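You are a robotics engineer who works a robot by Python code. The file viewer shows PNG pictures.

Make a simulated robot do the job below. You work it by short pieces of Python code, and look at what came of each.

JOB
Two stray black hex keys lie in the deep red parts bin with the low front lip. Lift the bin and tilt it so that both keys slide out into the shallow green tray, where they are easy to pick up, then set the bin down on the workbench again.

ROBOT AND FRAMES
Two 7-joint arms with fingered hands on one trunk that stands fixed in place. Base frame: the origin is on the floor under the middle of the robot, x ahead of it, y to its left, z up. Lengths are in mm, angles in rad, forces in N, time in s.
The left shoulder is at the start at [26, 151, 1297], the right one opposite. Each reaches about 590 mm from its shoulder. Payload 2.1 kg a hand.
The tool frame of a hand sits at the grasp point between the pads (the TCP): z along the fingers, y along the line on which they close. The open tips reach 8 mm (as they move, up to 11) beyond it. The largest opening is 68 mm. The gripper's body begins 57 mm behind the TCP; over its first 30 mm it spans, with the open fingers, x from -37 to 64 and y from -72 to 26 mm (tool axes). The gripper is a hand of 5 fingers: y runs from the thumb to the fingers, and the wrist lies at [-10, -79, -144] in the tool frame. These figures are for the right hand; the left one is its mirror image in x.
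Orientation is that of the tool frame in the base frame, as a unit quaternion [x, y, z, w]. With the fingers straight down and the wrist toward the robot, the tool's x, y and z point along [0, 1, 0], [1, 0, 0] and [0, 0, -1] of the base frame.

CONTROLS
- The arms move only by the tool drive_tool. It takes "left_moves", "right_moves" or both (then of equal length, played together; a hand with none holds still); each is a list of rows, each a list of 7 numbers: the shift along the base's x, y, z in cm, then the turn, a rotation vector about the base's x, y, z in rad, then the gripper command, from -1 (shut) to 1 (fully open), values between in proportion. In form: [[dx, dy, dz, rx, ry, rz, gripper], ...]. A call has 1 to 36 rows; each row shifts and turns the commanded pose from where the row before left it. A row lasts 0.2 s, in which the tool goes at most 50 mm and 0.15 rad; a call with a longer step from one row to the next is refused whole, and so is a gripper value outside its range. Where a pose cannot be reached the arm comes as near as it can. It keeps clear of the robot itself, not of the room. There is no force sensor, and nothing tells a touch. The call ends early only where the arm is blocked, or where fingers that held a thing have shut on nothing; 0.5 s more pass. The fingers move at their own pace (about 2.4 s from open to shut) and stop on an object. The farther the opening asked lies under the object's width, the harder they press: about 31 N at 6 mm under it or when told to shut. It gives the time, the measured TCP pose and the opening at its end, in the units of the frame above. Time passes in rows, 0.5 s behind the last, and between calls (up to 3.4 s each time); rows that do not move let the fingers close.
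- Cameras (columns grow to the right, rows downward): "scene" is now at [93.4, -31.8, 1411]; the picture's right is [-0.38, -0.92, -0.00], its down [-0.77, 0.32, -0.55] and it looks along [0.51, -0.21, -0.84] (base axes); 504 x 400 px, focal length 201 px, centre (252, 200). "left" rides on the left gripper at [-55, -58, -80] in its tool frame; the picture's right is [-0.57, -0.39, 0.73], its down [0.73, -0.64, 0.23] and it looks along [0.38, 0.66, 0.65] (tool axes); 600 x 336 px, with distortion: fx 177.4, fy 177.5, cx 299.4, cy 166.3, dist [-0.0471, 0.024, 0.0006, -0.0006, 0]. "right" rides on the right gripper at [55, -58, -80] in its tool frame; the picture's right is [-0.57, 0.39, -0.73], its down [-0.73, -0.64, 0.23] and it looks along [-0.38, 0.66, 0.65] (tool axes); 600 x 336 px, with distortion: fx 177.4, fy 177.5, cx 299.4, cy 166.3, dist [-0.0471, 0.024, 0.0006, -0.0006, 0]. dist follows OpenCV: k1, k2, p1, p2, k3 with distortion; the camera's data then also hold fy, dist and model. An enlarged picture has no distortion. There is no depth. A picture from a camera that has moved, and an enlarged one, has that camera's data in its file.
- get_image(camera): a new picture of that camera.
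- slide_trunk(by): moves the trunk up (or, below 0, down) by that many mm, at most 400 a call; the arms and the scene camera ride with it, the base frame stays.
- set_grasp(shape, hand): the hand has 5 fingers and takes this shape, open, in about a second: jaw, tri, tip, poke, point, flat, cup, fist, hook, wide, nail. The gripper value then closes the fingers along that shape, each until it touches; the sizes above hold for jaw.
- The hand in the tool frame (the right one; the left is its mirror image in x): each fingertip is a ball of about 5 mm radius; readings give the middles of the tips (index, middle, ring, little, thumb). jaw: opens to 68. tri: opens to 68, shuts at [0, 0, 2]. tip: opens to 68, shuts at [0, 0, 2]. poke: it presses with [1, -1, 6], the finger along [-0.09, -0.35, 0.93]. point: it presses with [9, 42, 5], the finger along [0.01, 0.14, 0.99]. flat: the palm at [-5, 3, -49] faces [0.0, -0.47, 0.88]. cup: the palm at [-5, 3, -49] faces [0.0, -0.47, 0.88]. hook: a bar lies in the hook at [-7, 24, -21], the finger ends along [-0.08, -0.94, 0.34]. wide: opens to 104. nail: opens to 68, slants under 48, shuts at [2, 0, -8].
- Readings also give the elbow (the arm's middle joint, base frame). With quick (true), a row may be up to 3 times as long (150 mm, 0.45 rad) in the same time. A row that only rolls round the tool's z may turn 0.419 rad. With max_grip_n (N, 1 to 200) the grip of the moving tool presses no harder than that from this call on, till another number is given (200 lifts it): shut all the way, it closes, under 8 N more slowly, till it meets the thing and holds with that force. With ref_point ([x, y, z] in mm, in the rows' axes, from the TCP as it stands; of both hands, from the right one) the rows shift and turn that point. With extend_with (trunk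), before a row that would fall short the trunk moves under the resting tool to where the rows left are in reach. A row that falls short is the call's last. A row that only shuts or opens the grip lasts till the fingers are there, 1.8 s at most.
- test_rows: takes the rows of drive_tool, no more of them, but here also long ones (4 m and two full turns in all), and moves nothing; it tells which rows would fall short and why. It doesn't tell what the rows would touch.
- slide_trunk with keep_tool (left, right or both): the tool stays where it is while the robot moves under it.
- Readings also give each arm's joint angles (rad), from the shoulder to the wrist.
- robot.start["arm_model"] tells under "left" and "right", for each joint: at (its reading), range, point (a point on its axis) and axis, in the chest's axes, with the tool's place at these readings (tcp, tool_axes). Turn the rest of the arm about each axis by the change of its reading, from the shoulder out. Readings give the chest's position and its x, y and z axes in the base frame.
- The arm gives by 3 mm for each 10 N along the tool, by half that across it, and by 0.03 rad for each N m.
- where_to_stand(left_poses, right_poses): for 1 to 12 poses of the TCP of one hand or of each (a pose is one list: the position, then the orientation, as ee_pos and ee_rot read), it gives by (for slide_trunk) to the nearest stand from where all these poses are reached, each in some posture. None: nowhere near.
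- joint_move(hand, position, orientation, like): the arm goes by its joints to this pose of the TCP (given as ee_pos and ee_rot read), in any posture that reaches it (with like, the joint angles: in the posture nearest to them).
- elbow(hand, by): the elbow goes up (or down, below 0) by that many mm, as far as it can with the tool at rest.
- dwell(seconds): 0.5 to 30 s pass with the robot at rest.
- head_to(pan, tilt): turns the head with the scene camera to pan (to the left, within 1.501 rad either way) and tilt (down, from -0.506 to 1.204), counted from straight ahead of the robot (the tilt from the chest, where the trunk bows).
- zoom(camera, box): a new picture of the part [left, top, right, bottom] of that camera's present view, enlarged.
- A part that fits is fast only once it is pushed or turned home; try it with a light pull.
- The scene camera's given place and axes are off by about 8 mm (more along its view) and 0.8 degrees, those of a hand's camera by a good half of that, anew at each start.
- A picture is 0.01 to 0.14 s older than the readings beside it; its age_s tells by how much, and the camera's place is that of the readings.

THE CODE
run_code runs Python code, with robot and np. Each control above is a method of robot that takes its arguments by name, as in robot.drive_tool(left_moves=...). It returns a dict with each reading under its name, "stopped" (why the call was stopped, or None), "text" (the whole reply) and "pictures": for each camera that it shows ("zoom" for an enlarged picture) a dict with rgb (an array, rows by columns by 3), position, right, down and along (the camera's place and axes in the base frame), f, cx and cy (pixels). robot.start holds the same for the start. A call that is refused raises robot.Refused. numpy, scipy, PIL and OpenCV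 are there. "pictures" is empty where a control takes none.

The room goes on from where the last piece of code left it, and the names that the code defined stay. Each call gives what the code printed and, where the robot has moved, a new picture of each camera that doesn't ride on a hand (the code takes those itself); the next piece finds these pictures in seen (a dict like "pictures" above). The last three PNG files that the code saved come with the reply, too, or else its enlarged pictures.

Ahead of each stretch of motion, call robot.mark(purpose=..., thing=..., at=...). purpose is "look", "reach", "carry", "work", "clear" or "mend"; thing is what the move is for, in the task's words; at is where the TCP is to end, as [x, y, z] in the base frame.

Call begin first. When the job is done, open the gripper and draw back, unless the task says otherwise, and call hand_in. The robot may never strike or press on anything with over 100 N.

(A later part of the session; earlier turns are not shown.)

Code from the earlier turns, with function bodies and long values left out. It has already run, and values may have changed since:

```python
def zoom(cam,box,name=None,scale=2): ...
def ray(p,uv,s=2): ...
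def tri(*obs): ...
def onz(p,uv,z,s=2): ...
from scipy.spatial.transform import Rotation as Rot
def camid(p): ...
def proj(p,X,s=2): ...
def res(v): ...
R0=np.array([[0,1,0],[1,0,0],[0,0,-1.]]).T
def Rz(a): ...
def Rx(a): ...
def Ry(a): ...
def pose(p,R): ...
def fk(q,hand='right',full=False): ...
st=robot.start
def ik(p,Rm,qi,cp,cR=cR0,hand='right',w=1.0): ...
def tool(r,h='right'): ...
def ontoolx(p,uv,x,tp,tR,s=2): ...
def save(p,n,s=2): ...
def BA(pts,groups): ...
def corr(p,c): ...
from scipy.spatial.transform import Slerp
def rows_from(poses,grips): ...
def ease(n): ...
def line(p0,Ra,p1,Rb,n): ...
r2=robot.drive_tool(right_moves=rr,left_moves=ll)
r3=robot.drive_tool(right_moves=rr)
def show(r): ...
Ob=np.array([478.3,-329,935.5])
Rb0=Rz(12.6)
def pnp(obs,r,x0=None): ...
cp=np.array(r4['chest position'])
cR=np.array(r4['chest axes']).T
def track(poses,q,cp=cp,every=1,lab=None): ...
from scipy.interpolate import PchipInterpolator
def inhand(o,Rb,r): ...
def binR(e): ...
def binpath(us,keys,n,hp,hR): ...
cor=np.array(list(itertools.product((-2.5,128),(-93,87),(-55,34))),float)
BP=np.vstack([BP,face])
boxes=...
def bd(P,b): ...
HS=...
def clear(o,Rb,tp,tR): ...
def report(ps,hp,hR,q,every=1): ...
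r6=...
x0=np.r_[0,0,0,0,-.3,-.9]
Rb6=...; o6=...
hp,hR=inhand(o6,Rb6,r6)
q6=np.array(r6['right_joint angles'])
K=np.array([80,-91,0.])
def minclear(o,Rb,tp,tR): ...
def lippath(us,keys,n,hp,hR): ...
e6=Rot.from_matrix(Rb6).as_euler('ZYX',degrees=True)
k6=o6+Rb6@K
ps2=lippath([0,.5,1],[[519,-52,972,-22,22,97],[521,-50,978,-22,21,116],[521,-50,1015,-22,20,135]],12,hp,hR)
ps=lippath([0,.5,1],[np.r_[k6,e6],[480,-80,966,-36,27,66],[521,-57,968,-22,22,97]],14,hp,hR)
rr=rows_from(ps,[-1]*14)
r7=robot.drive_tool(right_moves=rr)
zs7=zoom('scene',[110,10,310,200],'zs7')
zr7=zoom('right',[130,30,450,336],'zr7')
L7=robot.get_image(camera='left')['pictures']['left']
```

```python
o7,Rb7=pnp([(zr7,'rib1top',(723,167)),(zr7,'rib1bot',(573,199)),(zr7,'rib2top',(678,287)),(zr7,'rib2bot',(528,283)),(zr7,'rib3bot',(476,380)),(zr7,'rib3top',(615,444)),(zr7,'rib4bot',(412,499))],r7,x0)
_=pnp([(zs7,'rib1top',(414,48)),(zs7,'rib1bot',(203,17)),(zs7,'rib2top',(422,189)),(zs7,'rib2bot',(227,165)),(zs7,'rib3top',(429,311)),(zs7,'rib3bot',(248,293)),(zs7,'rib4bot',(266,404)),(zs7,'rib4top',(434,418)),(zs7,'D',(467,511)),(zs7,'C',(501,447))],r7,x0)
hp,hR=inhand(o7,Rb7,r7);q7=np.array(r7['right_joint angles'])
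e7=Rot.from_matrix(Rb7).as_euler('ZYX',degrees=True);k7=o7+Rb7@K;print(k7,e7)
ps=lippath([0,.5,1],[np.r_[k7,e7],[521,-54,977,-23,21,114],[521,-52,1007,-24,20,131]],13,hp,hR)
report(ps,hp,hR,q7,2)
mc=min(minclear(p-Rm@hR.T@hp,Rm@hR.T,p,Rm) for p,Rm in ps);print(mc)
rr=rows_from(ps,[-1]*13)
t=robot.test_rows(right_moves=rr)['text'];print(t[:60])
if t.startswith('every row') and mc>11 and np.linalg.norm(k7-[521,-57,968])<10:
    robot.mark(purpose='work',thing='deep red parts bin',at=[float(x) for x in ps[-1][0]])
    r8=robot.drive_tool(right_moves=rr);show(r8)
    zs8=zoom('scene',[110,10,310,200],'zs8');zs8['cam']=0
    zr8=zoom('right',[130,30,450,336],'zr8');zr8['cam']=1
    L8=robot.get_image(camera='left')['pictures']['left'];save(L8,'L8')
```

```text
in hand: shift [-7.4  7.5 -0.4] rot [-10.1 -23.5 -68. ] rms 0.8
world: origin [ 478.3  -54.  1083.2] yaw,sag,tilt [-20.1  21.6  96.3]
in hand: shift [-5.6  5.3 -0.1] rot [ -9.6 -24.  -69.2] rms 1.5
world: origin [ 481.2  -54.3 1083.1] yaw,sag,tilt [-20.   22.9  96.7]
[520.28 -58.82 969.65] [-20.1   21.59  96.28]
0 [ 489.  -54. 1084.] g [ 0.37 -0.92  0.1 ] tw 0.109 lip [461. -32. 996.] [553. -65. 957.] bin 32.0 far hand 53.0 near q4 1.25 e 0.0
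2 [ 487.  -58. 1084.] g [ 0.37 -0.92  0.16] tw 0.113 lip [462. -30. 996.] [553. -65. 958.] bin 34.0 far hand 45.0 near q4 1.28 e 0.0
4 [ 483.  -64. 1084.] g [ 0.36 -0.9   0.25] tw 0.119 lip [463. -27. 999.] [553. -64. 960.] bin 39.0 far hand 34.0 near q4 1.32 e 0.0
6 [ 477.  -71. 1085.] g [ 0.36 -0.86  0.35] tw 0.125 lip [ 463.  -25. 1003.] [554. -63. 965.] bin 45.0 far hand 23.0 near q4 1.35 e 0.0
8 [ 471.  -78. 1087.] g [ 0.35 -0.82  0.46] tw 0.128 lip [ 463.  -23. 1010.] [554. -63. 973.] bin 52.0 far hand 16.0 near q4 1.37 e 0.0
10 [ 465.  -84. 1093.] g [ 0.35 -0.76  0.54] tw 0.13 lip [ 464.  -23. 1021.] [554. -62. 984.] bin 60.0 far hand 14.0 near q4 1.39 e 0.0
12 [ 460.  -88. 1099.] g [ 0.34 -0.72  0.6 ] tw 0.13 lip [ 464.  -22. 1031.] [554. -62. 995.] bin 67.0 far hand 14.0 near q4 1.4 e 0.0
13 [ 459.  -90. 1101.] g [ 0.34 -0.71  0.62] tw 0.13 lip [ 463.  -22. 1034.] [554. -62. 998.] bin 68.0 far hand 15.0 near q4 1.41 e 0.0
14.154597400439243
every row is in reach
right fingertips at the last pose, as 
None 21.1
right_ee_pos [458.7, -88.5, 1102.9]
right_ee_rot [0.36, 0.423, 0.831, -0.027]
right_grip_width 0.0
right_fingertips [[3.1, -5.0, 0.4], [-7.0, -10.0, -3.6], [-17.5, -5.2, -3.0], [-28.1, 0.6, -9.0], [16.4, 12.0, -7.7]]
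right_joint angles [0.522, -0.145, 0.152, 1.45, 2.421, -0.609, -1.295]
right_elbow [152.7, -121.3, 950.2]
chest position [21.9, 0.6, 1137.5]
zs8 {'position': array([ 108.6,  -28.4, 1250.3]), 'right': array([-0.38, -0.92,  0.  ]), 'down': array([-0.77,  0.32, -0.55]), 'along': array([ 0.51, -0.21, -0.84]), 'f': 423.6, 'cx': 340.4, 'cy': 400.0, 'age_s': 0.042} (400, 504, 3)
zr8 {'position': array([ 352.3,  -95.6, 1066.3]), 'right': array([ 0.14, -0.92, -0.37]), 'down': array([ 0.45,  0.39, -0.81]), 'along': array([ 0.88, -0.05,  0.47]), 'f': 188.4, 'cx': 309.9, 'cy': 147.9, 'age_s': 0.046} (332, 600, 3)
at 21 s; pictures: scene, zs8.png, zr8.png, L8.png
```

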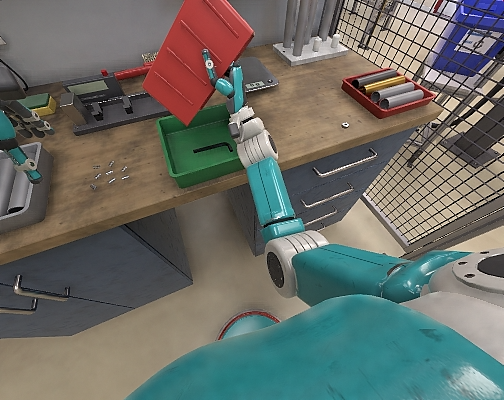

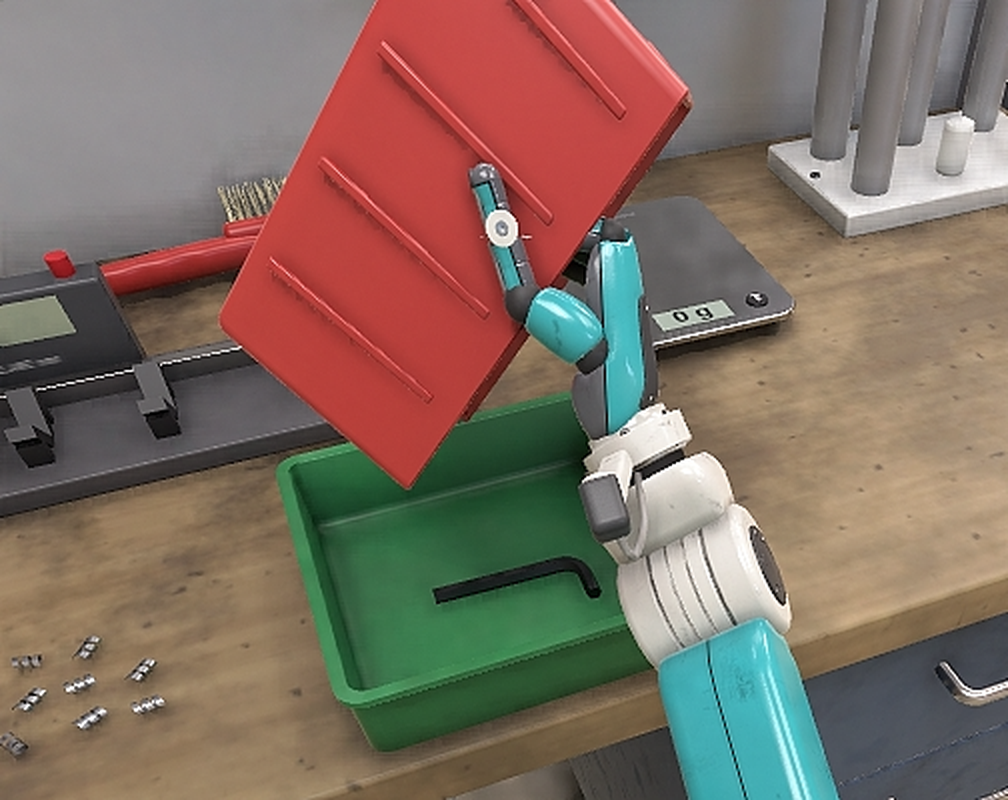

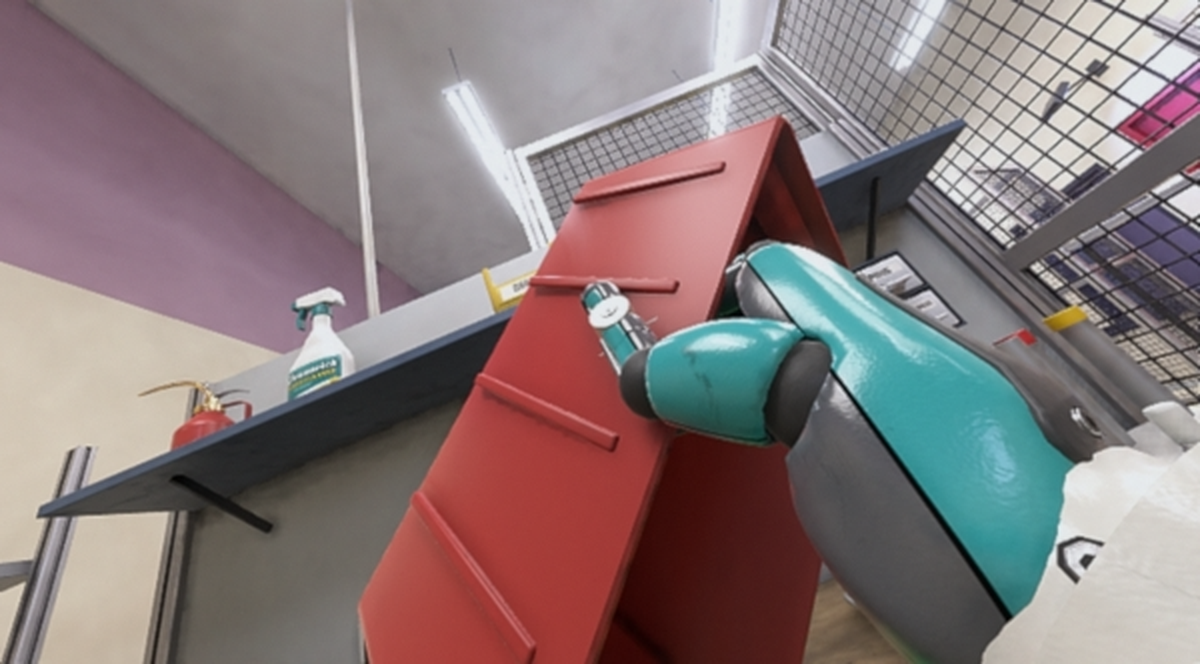

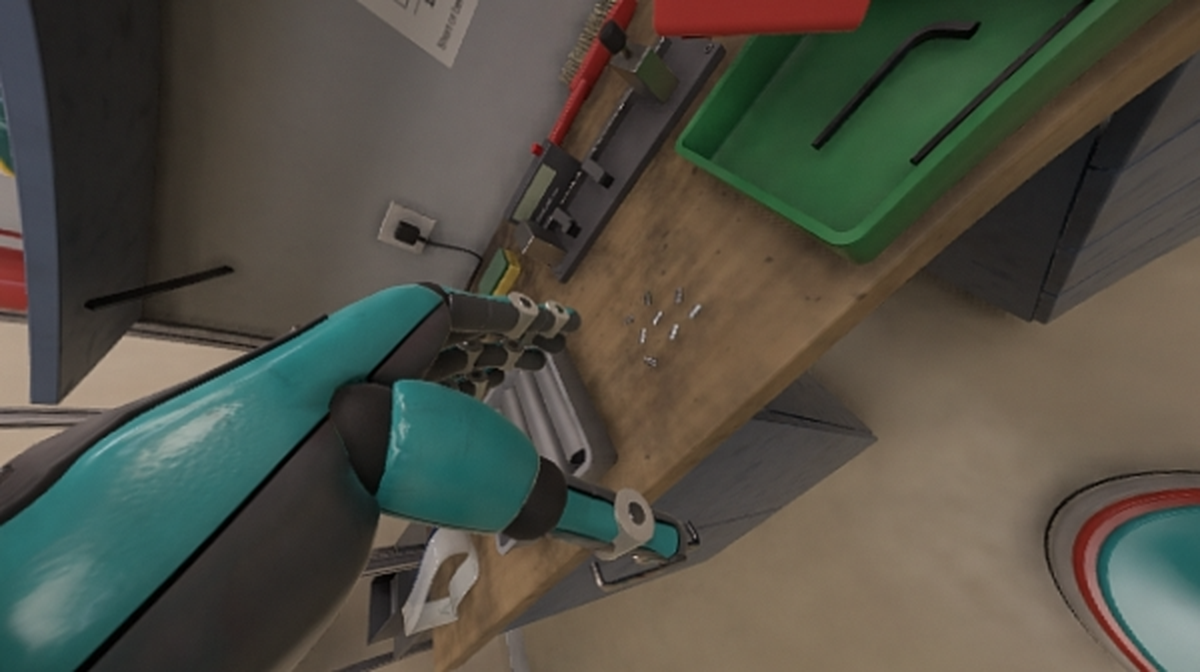

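```python
a=zoom('left',[330,0,600,140],'a')
o8,Rb8=pnp([(zr8,'rib1top',(723,166)),(zr8,'rib1bot',(574,198)),(zr8,'rib2top',(677,287)),(zr8,'rib2bot',(529,281)),(zr8,'rib3bot',(476,378)),(zr8,'rib3top',(615,443)),(zr8,'rib4bot',(412,498))],r8,x0)
hp,hR=inhand(o8,Rb8,r8);q8=np.array(r8['right_joint angles'])
e8=Rot.from_matrix(Rb8).as_euler('ZYX',degrees=True)
ps=binpath([0,.27,.56,.84,1],[np.r_[o8,e8],[462,-80,1100,-22,18,90],[450,-170,1072,-18,10,45],[436,-295,1005,-13,1,5],[440,-308,953,-11,0,0]],26,hp,hR)
report(ps,hp,hR,q8,2)
track(ps,q8,every=3)
rr=rows_from(ps,[-1]*26);print(np.abs(np.array(rr)).max(0),np.linalg.norm(np.array(rr)[:,3:6],axis=1).max())
print(robot.test_rows(right_moves=rr+[[0,0,-2,0,0,0,-1]])['text'])
```

```text
a {'position': array([ 291.9,   68.3, 1171.1]), 'right': array([-0.39, -0.57, -0.73]), 'down': array([-0.64,  0.73, -0.23]), 'along': array([ 0.66,  0.38, -0.65]), 'f': 406.2, 'cx': -65.5, 'cy': 390.2, 'age_s': 0.039} (332, 600, 3)
in hand: shift [-7.9  6.8  0.6] rot [ -9.8 -23.6 -67.9] rms 1.0
world: origin [ 449.5  -84.8 1099.4] yaw,sag,tilt [-24.1  19.9 131.2]
0 [ 459.  -88. 1103.] g [ 0.34 -0.71  0.62] tw 0.13 lip [ 464.  -21. 1035.] [554. -62. 999.] bin 69.0 far hand 16.0 near q4 1.42 e 0.0
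2 [ 462.  -86. 1103.] g [ 0.34 -0.77  0.55] tw 0.131 lip [ 462.  -25. 1029.] [552. -65. 994.] bin 67.0 far hand 23.0 near q4 1.44 e 0.0
4 [ 466.  -83. 1103.] g [ 0.34 -0.84  0.42] tw 0.129 lip [ 459.  -33. 1022.] [550. -72. 987.] bin 65.0 far hand 35.0 near q4 1.45 e 0.0
6 [ 470.  -81. 1103.] g [ 0.33 -0.91  0.25] tw 0.122 lip [ 454.  -46. 1015.] [546. -85. 981.] bin 61.0 far hand 54.0 near q4 1.45 e 0.0
8 [ 472.  -79. 1102.] g [ 0.31 -0.95  0.04] tw 0.108 lip [ 448.  -65. 1011.] [ 540. -102.  978.] bin 52.0 right hand 84.0 near q4 1.42 e 0.0
10 [ 471.  -89. 1098.] g [ 0.28 -0.94 -0.2 ] tw 0.086 lip [ 440.  -98. 1008.] [ 534. -135.  978.] bin 48.0 right hand 120.0 near q4 1.34 e 0.0
12 [ 466. -122. 1087.] g [ 0.23 -0.86 -0.46] tw 0.055 lip [ 434. -158. 1004.] [ 530. -192.  980.] bin 29.0 right hand 154.0 right q4 1.18 e 0.0
14 [ 460. -163. 1072.] g [ 0.18 -0.71 -0.68] tw 0.019 lip [ 430. -222. 1003.] [ 528. -254.  985.] bin 33.0 right hand 148.0 right q4 0.97 e 0.0
16 [ 454. -210. 1053.] g [ 0.12 -0.49 -0.86] tw -0.021 lip [ 427. -288. 1005.] [ 527. -317.  992.] bin 66.0 right hand 146.0 right q4 0.76 e 0.0
18 [ 448. -261. 1028.] g [ 0.06 -0.25 -0.97] tw -0.058 lip [ 425. -351. 1003.] [ 527. -377.  998.] bin 62.0 right hand 143.0 right q4 0.6 e 0.0
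20 [ 445. -290. 1003.] g [ 0.02 -0.1  -1.  ] tw -0.078 lip [ 425. -384.  994.] [ 527. -408.  992.] bin 35.0 right hand 140.0 right q4 0.56 e 0.0
22 [ 446. -300.  981.] g [ 0.01 -0.04 -1.  ] tw -0.085 lip [ 427. -393.  977.] [ 530. -415.  976.] bin 30.0 right hand 123.0 table q4 0.53 e 0.0
24 [ 447. -304.  962.] g [ 0.   -0.01 -1.  ] tw -0.089 lip [ 430. -398.  961.] [ 533. -419.  961.] bin 31.0 table hand 104.0 table q4 0.44 e 0.0
26 [ 449. -305.  948.] g [ 0. -0. -1.] tw -0.089 lip [ 432. -399.  948.] [ 536. -419.  948.] bin 18.0 table hand 91.0 table q4 0.25 e 0.3
   0 [ 459.  -88. 1103.] [ 0.54 -0.14  0.16  1.42  2.42 -0.62 -1.3 ] 0.0 el [ 156. -121.  954.] wr [ 356. -144.  988.]
   3 [ 464.  -85. 1103.] [ 0.56  0.03  0.03  1.45  2.35 -0.53 -1.15] 0.0 el [ 161. -156.  956.] wr [ 359. -163. 1004.]
   6 [ 470.  -81. 1103.] [ 0.67  0.33 -0.21  1.45  2.26 -0.45 -0.87] 0.0 el [ 174. -214.  978.] wr [ 367. -191. 1037.]
   9 [ 472.  -80. 1101.] [ 0.91  0.59 -0.51  1.39  2.13 -0.54 -0.57] 0.0 el [ 191. -261. 1028.] wr [ 381. -217. 1085.]
   12 [ 466. -122. 1087.] [ 1.17  0.71 -0.65  1.18  2.04 -0.96 -0.57] 0.0 el [ 202. -279. 1075.] wr [ 396. -264. 1132.]
   15 [ 457. -184. 1063.] [ 1.41  0.72 -0.8   0.87  1.89 -1.35 -0.79] 0.0 el [ 212. -278. 1114.] wr [ 407. -302. 1166.]
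   18 [ 448. -261. 1028.] [ 1.56  0.7  -0.98  0.6   1.66 -1.51 -1.13] 0.0 el [ 218. -273. 1136.] wr [ 409. -330. 1172.]
   21 [ 445. -296.  992.] [ 1.53  0.71 -1.06  0.55  1.56 -1.45 -1.29] 0.0 el [ 218. -273. 1128.] wr [ 409. -337. 1147.]
   24 [ 447. -304.  962.] [ 1.48  0.66 -1.07  0.44  1.54 -1.38 -1.4 ] 0.0 el [ 223. -264. 1119.] wr [ 412. -337. 1119.]
   26 [ 449. -305.  948.] [ 1.5   0.57 -1.07  0.25  1.54 -1.35 -1.52] 0.3 el [ 232. -247. 1120.] wr [ 414. -337. 1106.]
[0.33 2.69 1.28 0.15 0.04 0.05 1.  ] 0.1554699654597029
every row is in reach
right fingertips at the last pose, as now bent (base frame): [[444.0, -309.0, 928.0], [450.0, -316.0, 934.0], [461.0, -317.0, 934.0], [474.0, -315.0, 940.0], [441.0, -286.0, 930.0]]
at 21 s; pictures: scene, a.png
```

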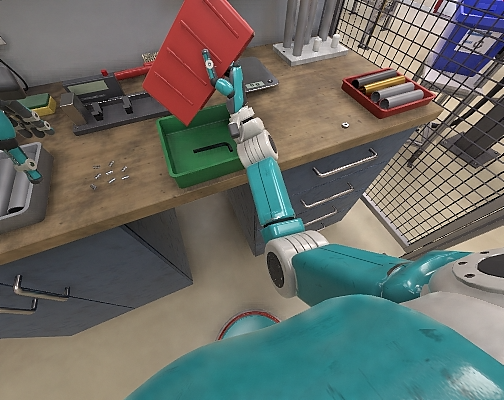

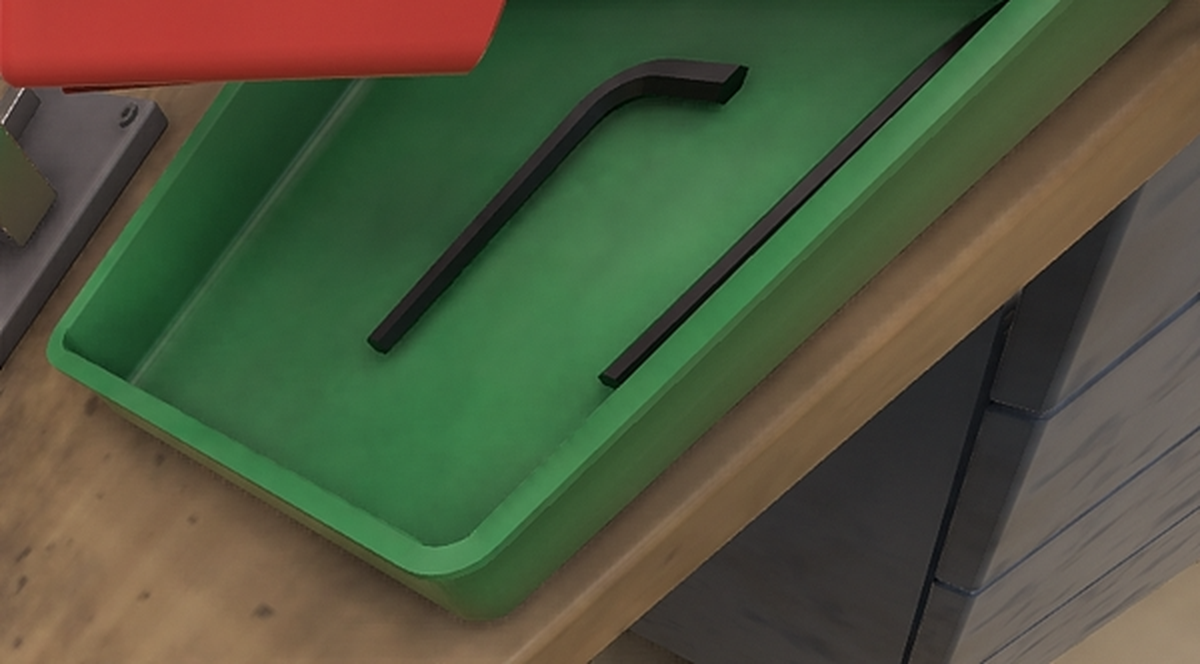

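```python
ps=binpath([0,.27,.56,.84,1],[np.r_[o8,e8],[462,-80,1100,-22,18,90],[448,-170,1074,-18,10,45],[432,-293,1008,-13,1,5],[436,-304,953,-11,0,0]],29,hp,hR)
rr=rows_from(ps,[-1]*29);print(np.linalg.norm(np.array(rr)[:,3:6],axis=1).max())
print([round(minclear(p-Rm@hR.T@hp,Rm@hR.T,p,Rm)) for p,Rm in ps])
t=robot.test_rows(right_moves=rr)['text'];print(t[:60])
if t.startswith('every row'):
    robot.mark(purpose='carry',thing='deep red parts bin',at=[float(x) for x in ps[-1][0]])
    r9=robot.drive_tool(right_moves=rr);show(r9)
    zs9=zoom('scene',[225,50,385,180],'zs9');zs9['cam']=0
    zr9=zoom('right',[130,30,450,336],'zr9');zr9['cam']=1
    R9=robot.get_image(camera='right')['pictures']['right'];save(R9,'R9')
```

```text
0.13973050680699378
[16, 19, 22, 26, 32, 39, 47, 58, 56, 51, 49, 49, 46, 35, 20, 26, 39, 56, 70, 71, 66, 53, 40, 32, 27, 28, 31, 30, 23, 18]
every row is in reach
right fingertips at the last pose, as 
None 28.1
right_ee_pos [446.5, -302.6, 946.6]
right_ee_rot [0.247, 0.96, -0.125, 0.049]
right_grip_width 0.0
right_fingertips [[3.1, -4.7, -0.2], [-7.0, -10.0, -3.6], [-17.5, -5.2, -3.0], [-28.1, 0.6, -9.0], [16.4, 12.2, -9.2]]
right_joint angles [1.386, 0.744, -1.038, 0.663, 1.529, -1.349, -1.29]
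right_elbow [208.3, -284.5, 1103.3]
chest position [22.0, -1.5, 1137.9]
zs9 {'position': array([ 109. ,  -30.4, 1250.4]), 'right': array([-0.38, -0.92,  0.  ]), 'down': array([-0.77,  0.32, -0.55]), 'along': array([ 0.51, -0.21, -0.84]), 'f': 619.2, 'cx': 88.9, 'cy': 461.5, 'age_s': 0.023} (400, 504, 3)
zr9 {'position': array([ 366.8, -304. , 1028.9]), 'right': array([0.66, 0.26, 0.71]), 'down': array([ 0.33, -0.94,  0.03]), 'along': array([ 0.67,  0.22, -0.71]), 'f': 188.4, 'cx': 309.9, 'cy': 147.9, 'age_s': 0.026} (332, 600, 3)
at 28 s; pictures: scene, zs9.png, zr9.png, R9.png
```

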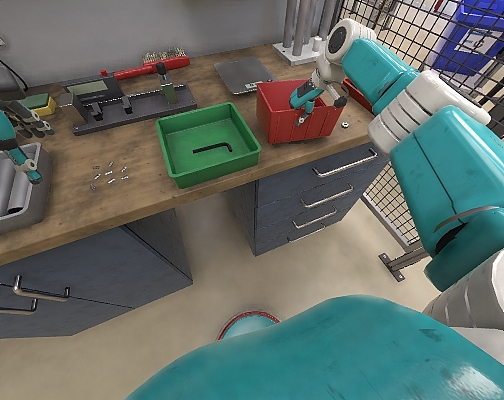

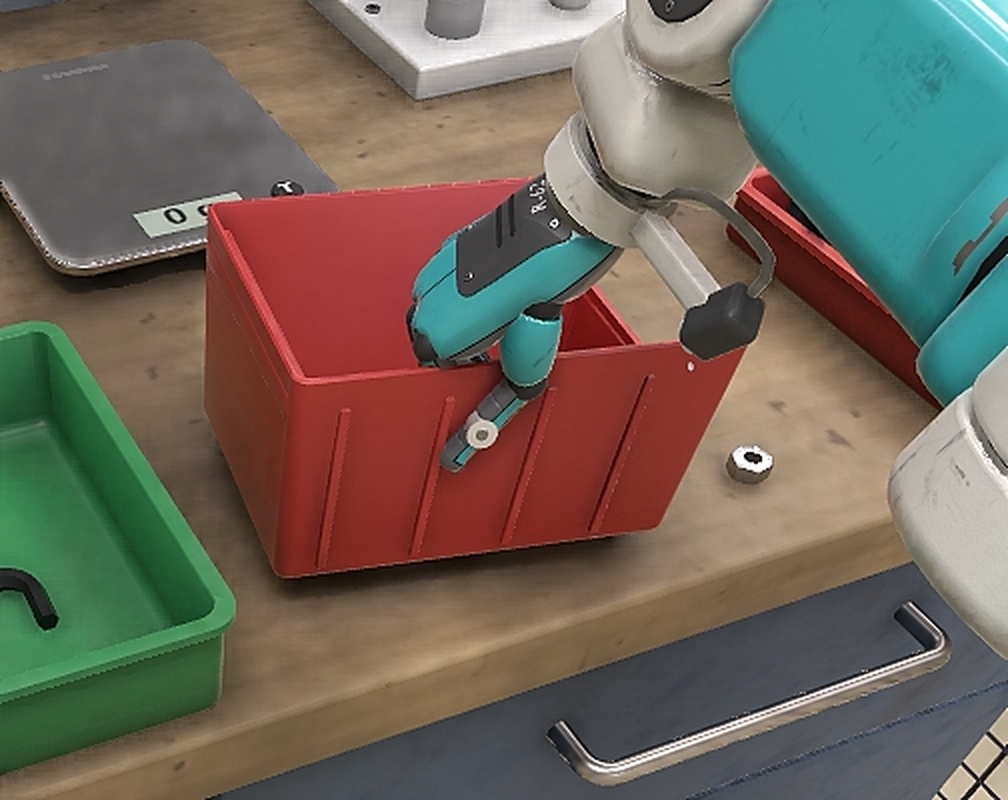

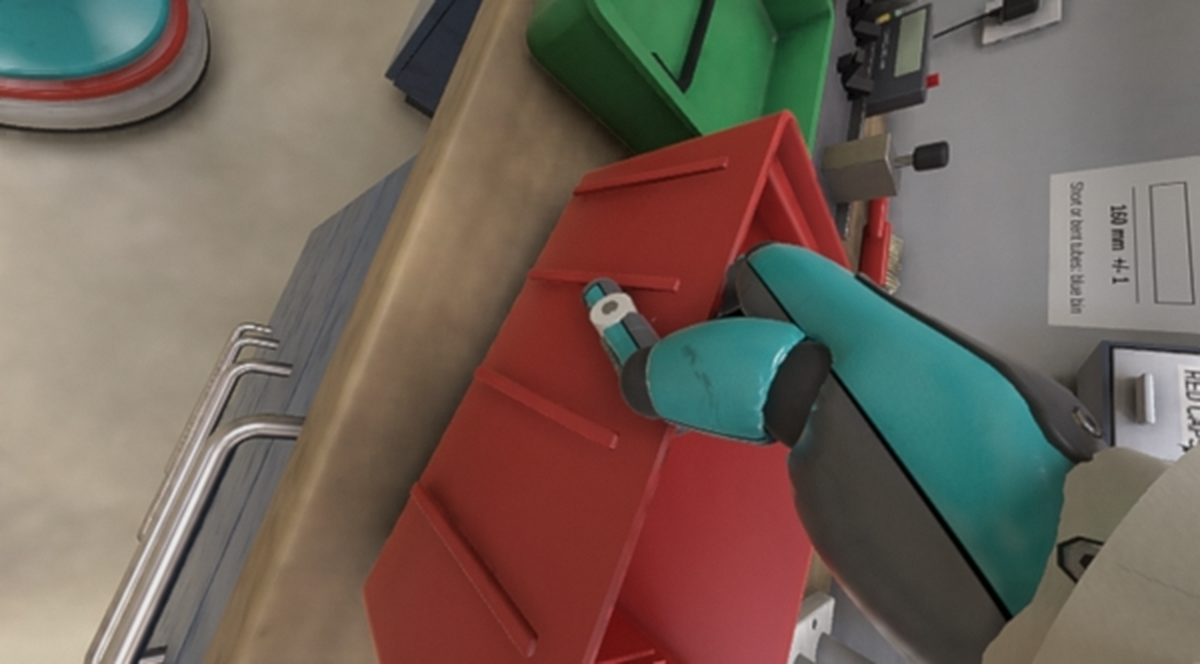

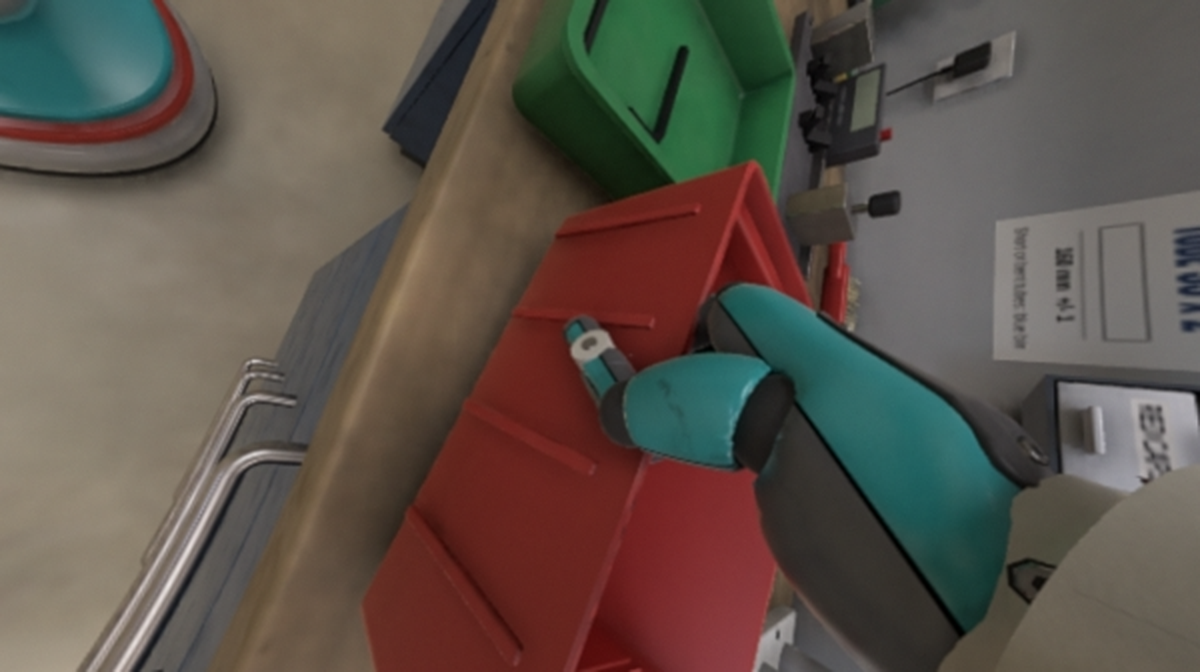

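```python
o9,Rb9=pnp([(zr9,'rib1top',(727,162)),(zr9,'rib1bot',(574,190)),(zr9,'rib2top',(679,285)),(zr9,'rib2bot',(529,273)),(zr9,'rib3bot',(476,372)),(zr9,'rib3top',(617,442)),(zr9,'rib4bot',(412,487)),(zr9,'rib4top',(531,650))],r9,x0)
_=pnp([(zs9,'rib1top',(346,409)),(zs9,'rib1bot',(323,568)),(zs9,'rib2top',(450,398)),(zs9,'rib2bot',(414,555)),(zs9,'rib3bot',(505,542)),(zs9,'rib4bot',(593,531)),(zs9,'rib4top',(652,375)),(zs9,'A',(212,205)),(zs9,'B',(296,380))],r9,x0)
hp,hR=inhand(o9,Rb9,r9)
for c in cor:
    if c[2]<0:print(c,(o9+Rb9@c).round(1))
for nm,rd in(('open',st),('34',r2),('21',r3),('now',r9)):
    print(nm,(hp+np.array(rd['right_fingertips'])@hR.T).round(1).tolist())
```

```text
in hand: shift [-7.   9.6  0.4] rot [ -7.9 -23.  -66.7] rms 0.8
world: origin [ 435.8 -303.4  951.8] yaw,sag,tilt [-10.3   1.6   1.9]
in hand: shift [-6.2 10.5 -0.5] rot [ -8.1 -23.3 -66.6] rms 1.0
world: origin [ 435.1 -302.3  951.2] yaw,sag,tilt [-10.1   1.2   1.9]
[ -2.5 -93.  -55. ] [ 415.5 -392.3  893.9]
[ -2.5  87.  -55. ] [ 447.8 -215.3  899.7]
[128. -93. -55.] [ 543.9 -415.6  890.3]
[128.  87. -55.] [ 576.1 -238.6  896.1]
open [[19.5, 37.6, -17.0], [30.3, 35.4, -15.8], [40.2, 33.1, -10.7], [47.8, 31.4, 3.3], [-2.8, -33.4, 3.8]]
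34 [[14.0, 22.5, -14.3], [24.7, 20.1, -11.0], [35.0, 17.7, -6.6], [43.5, 18.1, 2.3], [3.5, -18.0, -2.1]]
21 [[12.4, 16.4, -12.7], [23.0, 14.9, -8.5], [33.4, 11.9, -5.3], [41.3, 13.3, 3.8], [5.6, -8.5, -3.3]]
now [[6.0, -0.8, -4.3], [13.4, -7.7, 2.1], [24.9, -6.5, 2.4], [36.1, -2.6, 8.8], [-1.8, 21.0, -2.3]]
at 28 s; pictures: none, as the robot has not moved
```

```python
e9=Rot.from_matrix(Rb9).as_euler('ZYX',degrees=True)
ps=binpath([0,.6,1],[np.r_[o9,e9],[438,-304,941,-9.5,0,0],[438,-304,935.2,-9.5,0,0]],4,hp,hR)
rr=rows_from(ps,[-1]*4)
t=robot.test_rows(right_moves=rr)['text'];print(t[:60])
if t.startswith('every row'):
    robot.mark(purpose='carry',thing='deep red parts bin',at=[float(x) for x in ps[-1][0]])
    r10=robot.drive_tool(right_moves=rr);show(r10);print(ps[-1][0])
    zs10=zoom('scene',[225,50,385,180],'zs10');zs10['cam']=0
    zr10=zoom('right',[130,30,450,336],'zr10');zr10['cam']=1
```

```text
every row is in reach
right fingertips at the last pose, as 
None 29.1
right_ee_pos [447.4, -303.4, 932.0]
right_ee_rot [0.242, 0.957, -0.143, 0.066]
right_grip_width 0.0
right_fingertips [[3.1, -4.7, -0.2], [-7.0, -10.0, -3.6], [-17.5, -5.2, -3.0], [-28.1, 0.6, -9.0], [16.4, 12.2, -9.2]]
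right_joint angles [1.381, 0.764, -1.166, 0.703, 1.595, -1.248, -1.293]
right_elbow [208.8, -282.8, 1102.8]
chest position [21.8, -1.2, 1137.6]
[ 448.77 -303.28  930.21]
zs10 {'position': array([ 108.9,  -30.1, 1250.1]), 'right': array([-0.38, -0.92,  0.  ]), 'down': array([-0.77,  0.32, -0.55]), 'along': array([ 0.51, -0.21, -0.84]), 'f': 619.2, 'cx': 88.9, 'cy': 461.5, 'age_s': 0.037} (400, 504, 3)
zr10 {'position': array([ 367. , -302.5, 1012. ]), 'right': array([0.64, 0.3 , 0.71]), 'down': array([ 0.34, -0.94,  0.08]), 'along': array([ 0.69,  0.19, -0.7 ]), 'f': 188.4, 'cx': 309.9, 'cy': 147.9, 'age_s': 0.04} (332, 600, 3)
at 29 s; pictures: scene, zs10.png, zr10.png
```

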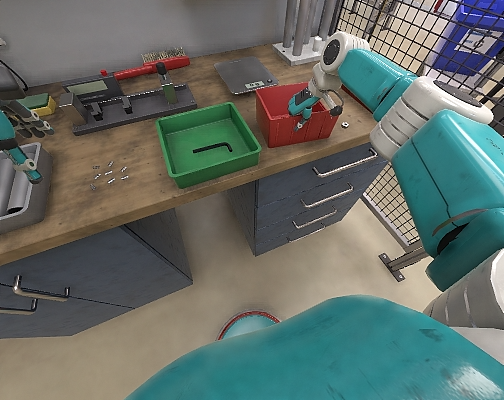

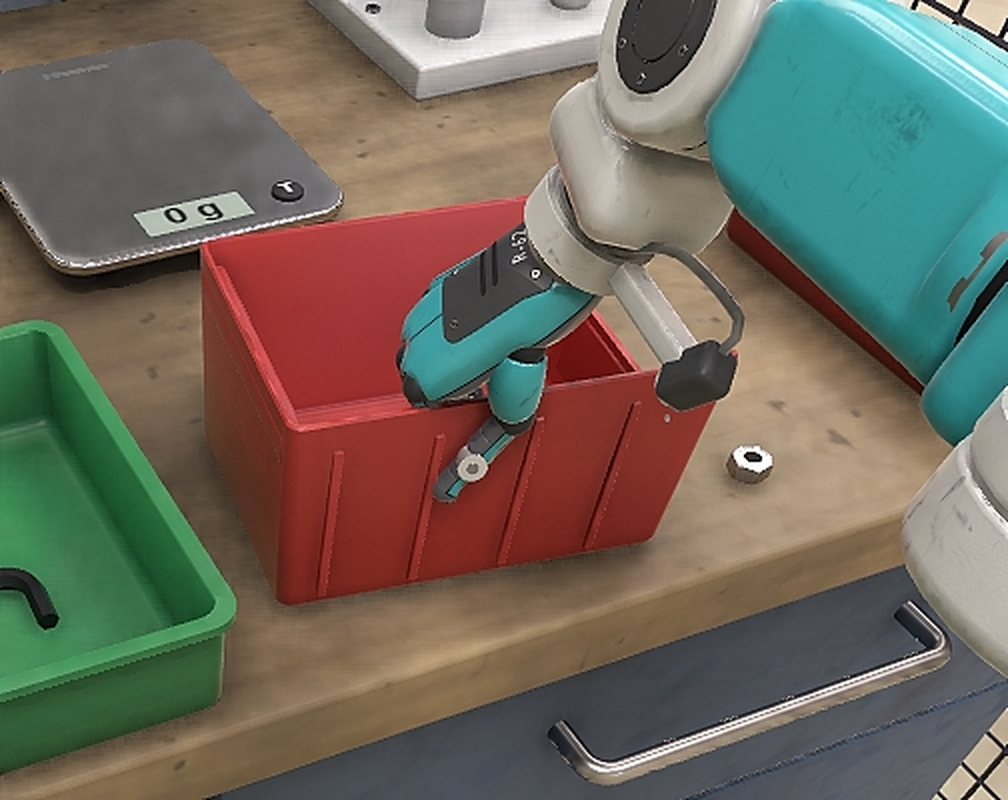

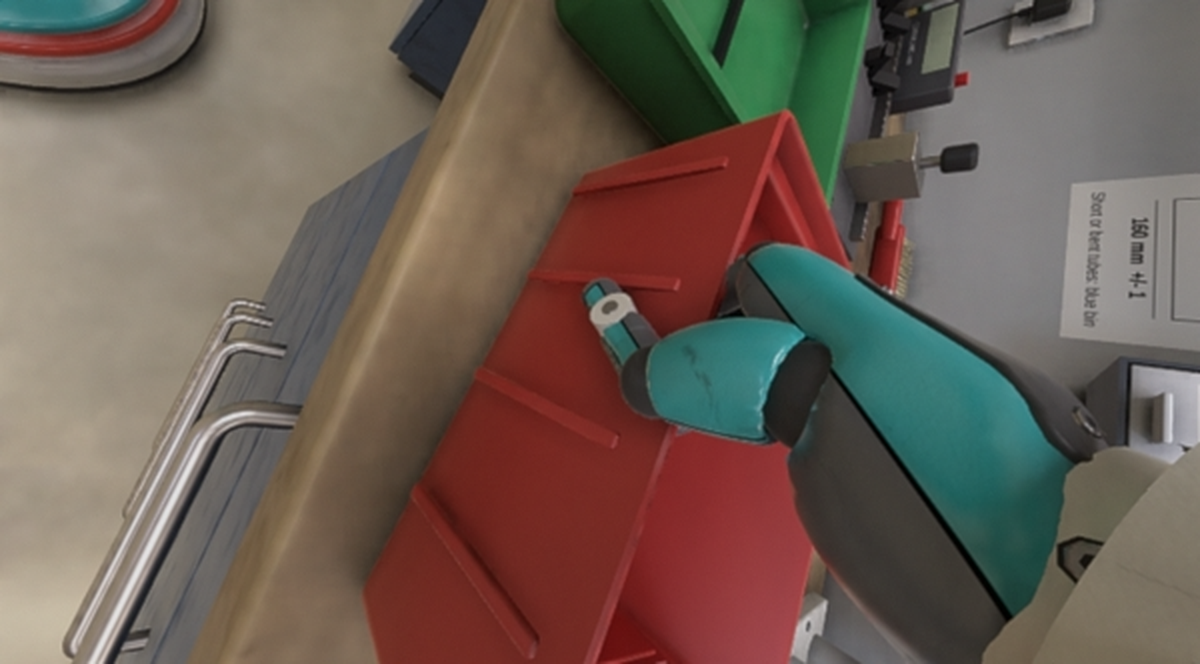

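```python
rr=[[0,0,-.1,0,0,0,.4]]+[[0,0,-.005,0,0,0,.4]]*3+[[-.1,0,.03,0,0,-.06,.4],[-.15,0,.07,0,0,-.1,.4],[-.15,0,.1,0,0,-.12,.4],[-.1,0,.1,0,0,-.12,.4],[-.1,0,.1,0,0,-.08,.4]]
robot.mark(purpose='clear',thing='deep red parts bin',at=[441,-303,935])
r11=robot.drive_tool(right_moves=rr);show(r11)
zs11=zoom('scene',[225,50,385,180],'zs11');zs11['cam']=0
zr11=zoom('right',[130,30,450,336],'zr11');zr11['cam']=1
```

```text
None 32.1
right_ee_pos [441.5, -303.0, 934.0]
right_ee_rot [0.459, 0.874, -0.156, 0.03]
right_grip_width 46.9
right_fingertips [[4.8, 27.3, 2.8], [-8.1, 27.5, 1.5], [-17.9, 30.2, 0.9], [-28.5, 30.6, -9.0], [0.7, -29.1, 1.6]]
right_joint angles [1.342, 0.887, -1.21, 1.021, 1.386, -1.136, -0.576]
right_elbow [188.4, -305.1, 1098.4]
chest position [21.6, -1.3, 1137.6]
zs11 {'position': array([ 108.6,  -30.2, 1250.1]), 'right': array([-0.38, -0.92,  0.  ]), 'down': array([-0.77,  0.32, -0.55]), 'along': array([ 0.51, -0.21, -0.84]), 'f': 619.2, 'cx': 88.9, 'cy': 461.5, 'age_s': 0.029} (400, 504, 3)
zr11 {'position': array([ 371.2, -265.9, 1013.7]), 'right': array([ 0.71, -0.03,  0.71]), 'down': array([-0.12, -0.99,  0.08]), 'along': array([ 0.7 , -0.14, -0.7 ]), 'f': 188.4, 'cx': 309.9, 'cy': 147.9, 'age_s': 0.032} (332, 600, 3)
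at 32 s; pictures: scene, zs11.png, zr11.png
```

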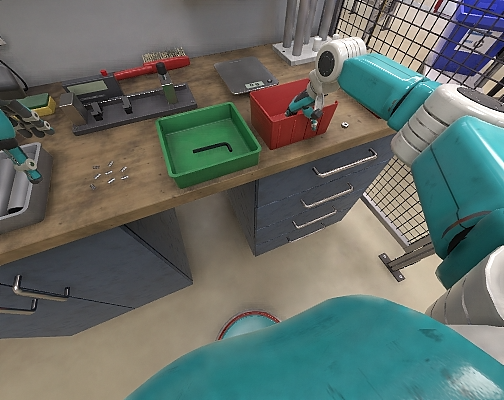

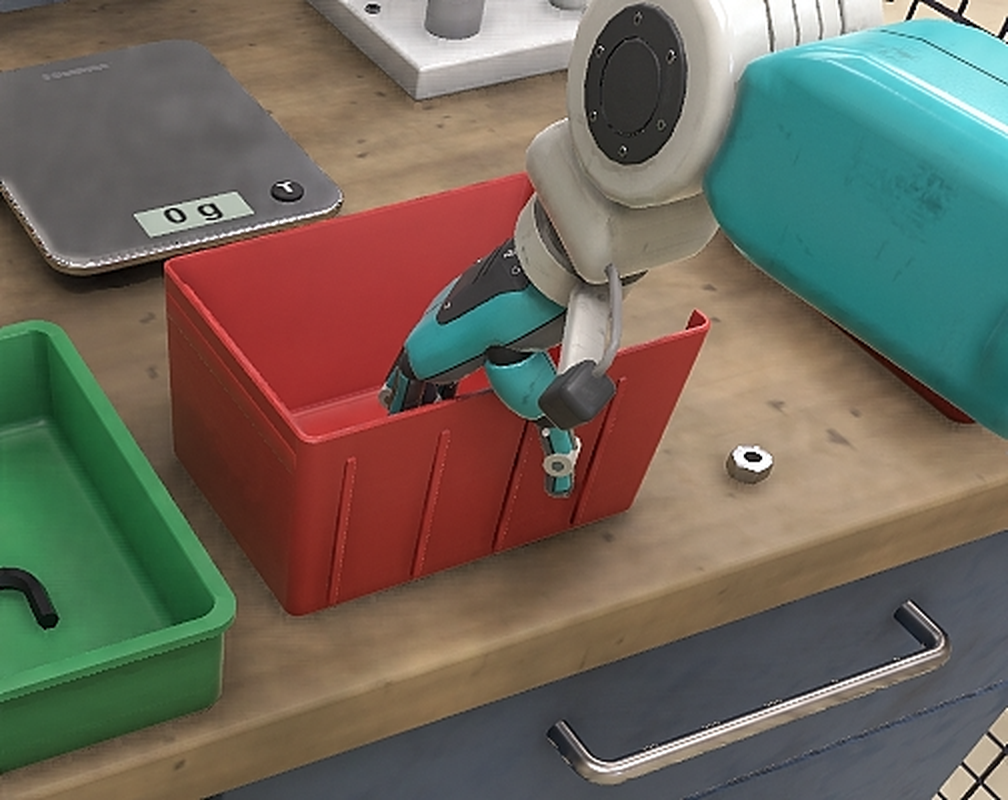

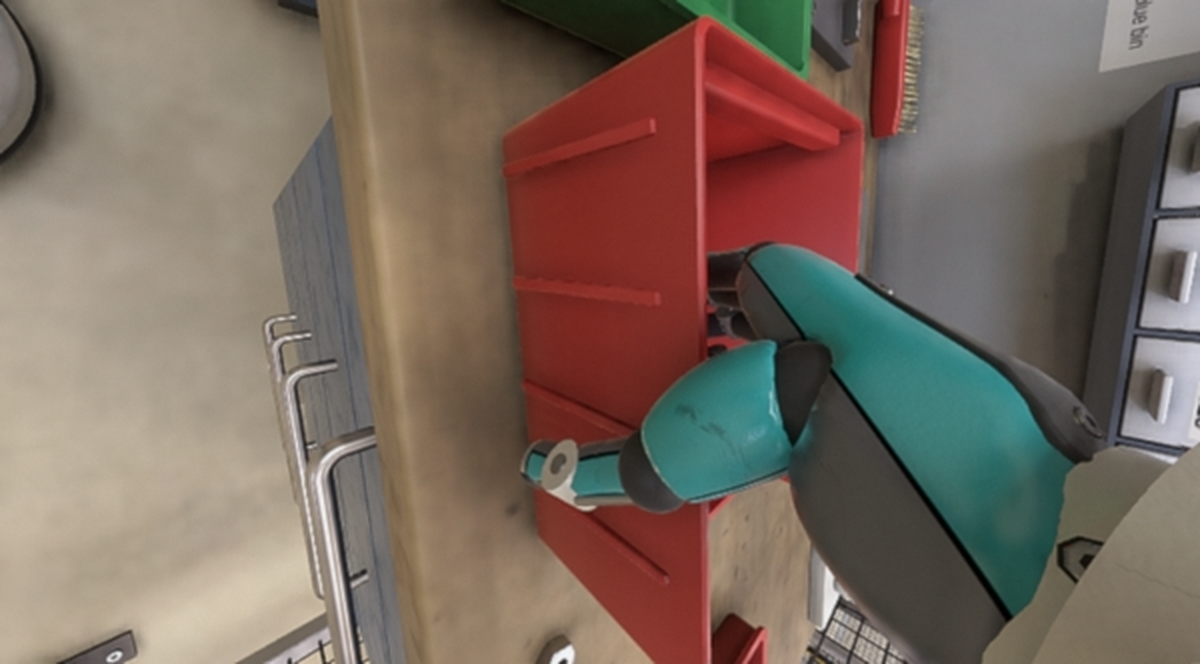

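```python
o11,Rb11=pnp([(zr11,'rib1top',(655,126)),(zr11,'rib1bot',(505,170)),(zr11,'rib2top',(660,299)),(zr11,'rib2bot',(514,283)),(zr11,'rib3bot',(523,386)),(zr11,'rib4top',(667,582))],r11,np.r_[0,0,0,0,-.2,-.5])
tp,tR=tool(r11)
tips=(tp+np.array(r11['right_fingertips'])@tR.T-o11)@Rb11;print(tips)
print('centre',o11+Rb11@[62.5,-3.4,0],'start',Ob+Rb0@[62.5,-3.4,0]);print([(o11+Rb11@c).round().tolist() for c in cor if c[2]<0])
f=PchipInterpolator([0,.45,1],np.array([tp,tp+[-2,2,64],[350,-290,1065]]),axis=0)
sl=Slerp([0,1],Rot.from_matrix([tR,Rz(10)@R0]))
n=10;us=ease(n)
ps=[(f(u),sl(float(np.clip((u-.25)/.75,0,1))).as_matrix()) for u in us]
rr=rows_from(ps,[1]*n)
t=robot.test_rows(right_moves=rr)['text'];print(t[:40])
if t.startswith('every row') and np.abs(tips[:,0]).min()>10:
    robot.mark(purpose='clear',thing='deep red parts bin',at=[350,-290,1065])
    r12=robot.drive_tool(right_moves=rr);show(r12)
    zs12=zoom('scene',[140,50,370,200],'zs12');zs12['cam']=0
    R12=robot.get_image(camera='right')['pictures']['right'];save(R12,'R12')
    L12=robot.get_image(camera='left')['pictures']['left'];save(L12,'L12')
```

```text
in hand: shift [-0.3 -3.5  3.5] rot [-13.8 -18.8 -29.9] rms 0.9
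world: origin [ 444.1 -306.6  936.2] yaw,sag,tilt [ 0.5 -0.  -0.1]
[[ 16.71  20.85 -12.48]
 [ 24.34  11.04  -8.78]
 [ 32.18   4.8   -6.96]
 [ 39.47  -0.5    4.41]
 [-26.91 -11.53   3.27]]
centre [ 506.66 -309.38  936.22] start [ 540.04 -318.68  935.5 ]
[[443.0, -400.0, 881.0], [441.0, -220.0, 881.0], [573.0, -398.0, 881.0], [571.0, -218.0, 881.0]]
every row is in reach
right fingertips a
None 34.9
right_ee_pos [349.9, -288.6, 1063.7]
right_ee_rot [0.644, 0.765, 0.002, -0.001]
right_grip_width 62.3
right_fingertips [[4.4, 37.8, 2.0], [-7.9, 39.0, 2.7], [-18.2, 38.7, -0.2], [-29.0, 36.6, -12.4], [-0.3, -38.8, 0.7]]
right_joint angles [1.424, 1.449, -1.0, 1.861, 1.496, -1.285, 0.241]
right_elbow [87.9, -364.0, 1135.0]
chest position [22.0, -1.9, 1137.3]
zs12 {'position': array([ 107.6,  -30.5, 1250.2]), 'right': array([-0.38, -0.92,  0.  ]), 'down': array([-0.77,  0.32, -0.55]), 'along': array([ 0.51, -0.21, -0.83]), 'f': 440.9, 'cx': 245.4, 'cy': 364.3, 'age_s': 0.021} (400, 504, 3)
at 35 s; pictures: scene, zs12.png, R12.png, L12.png
```

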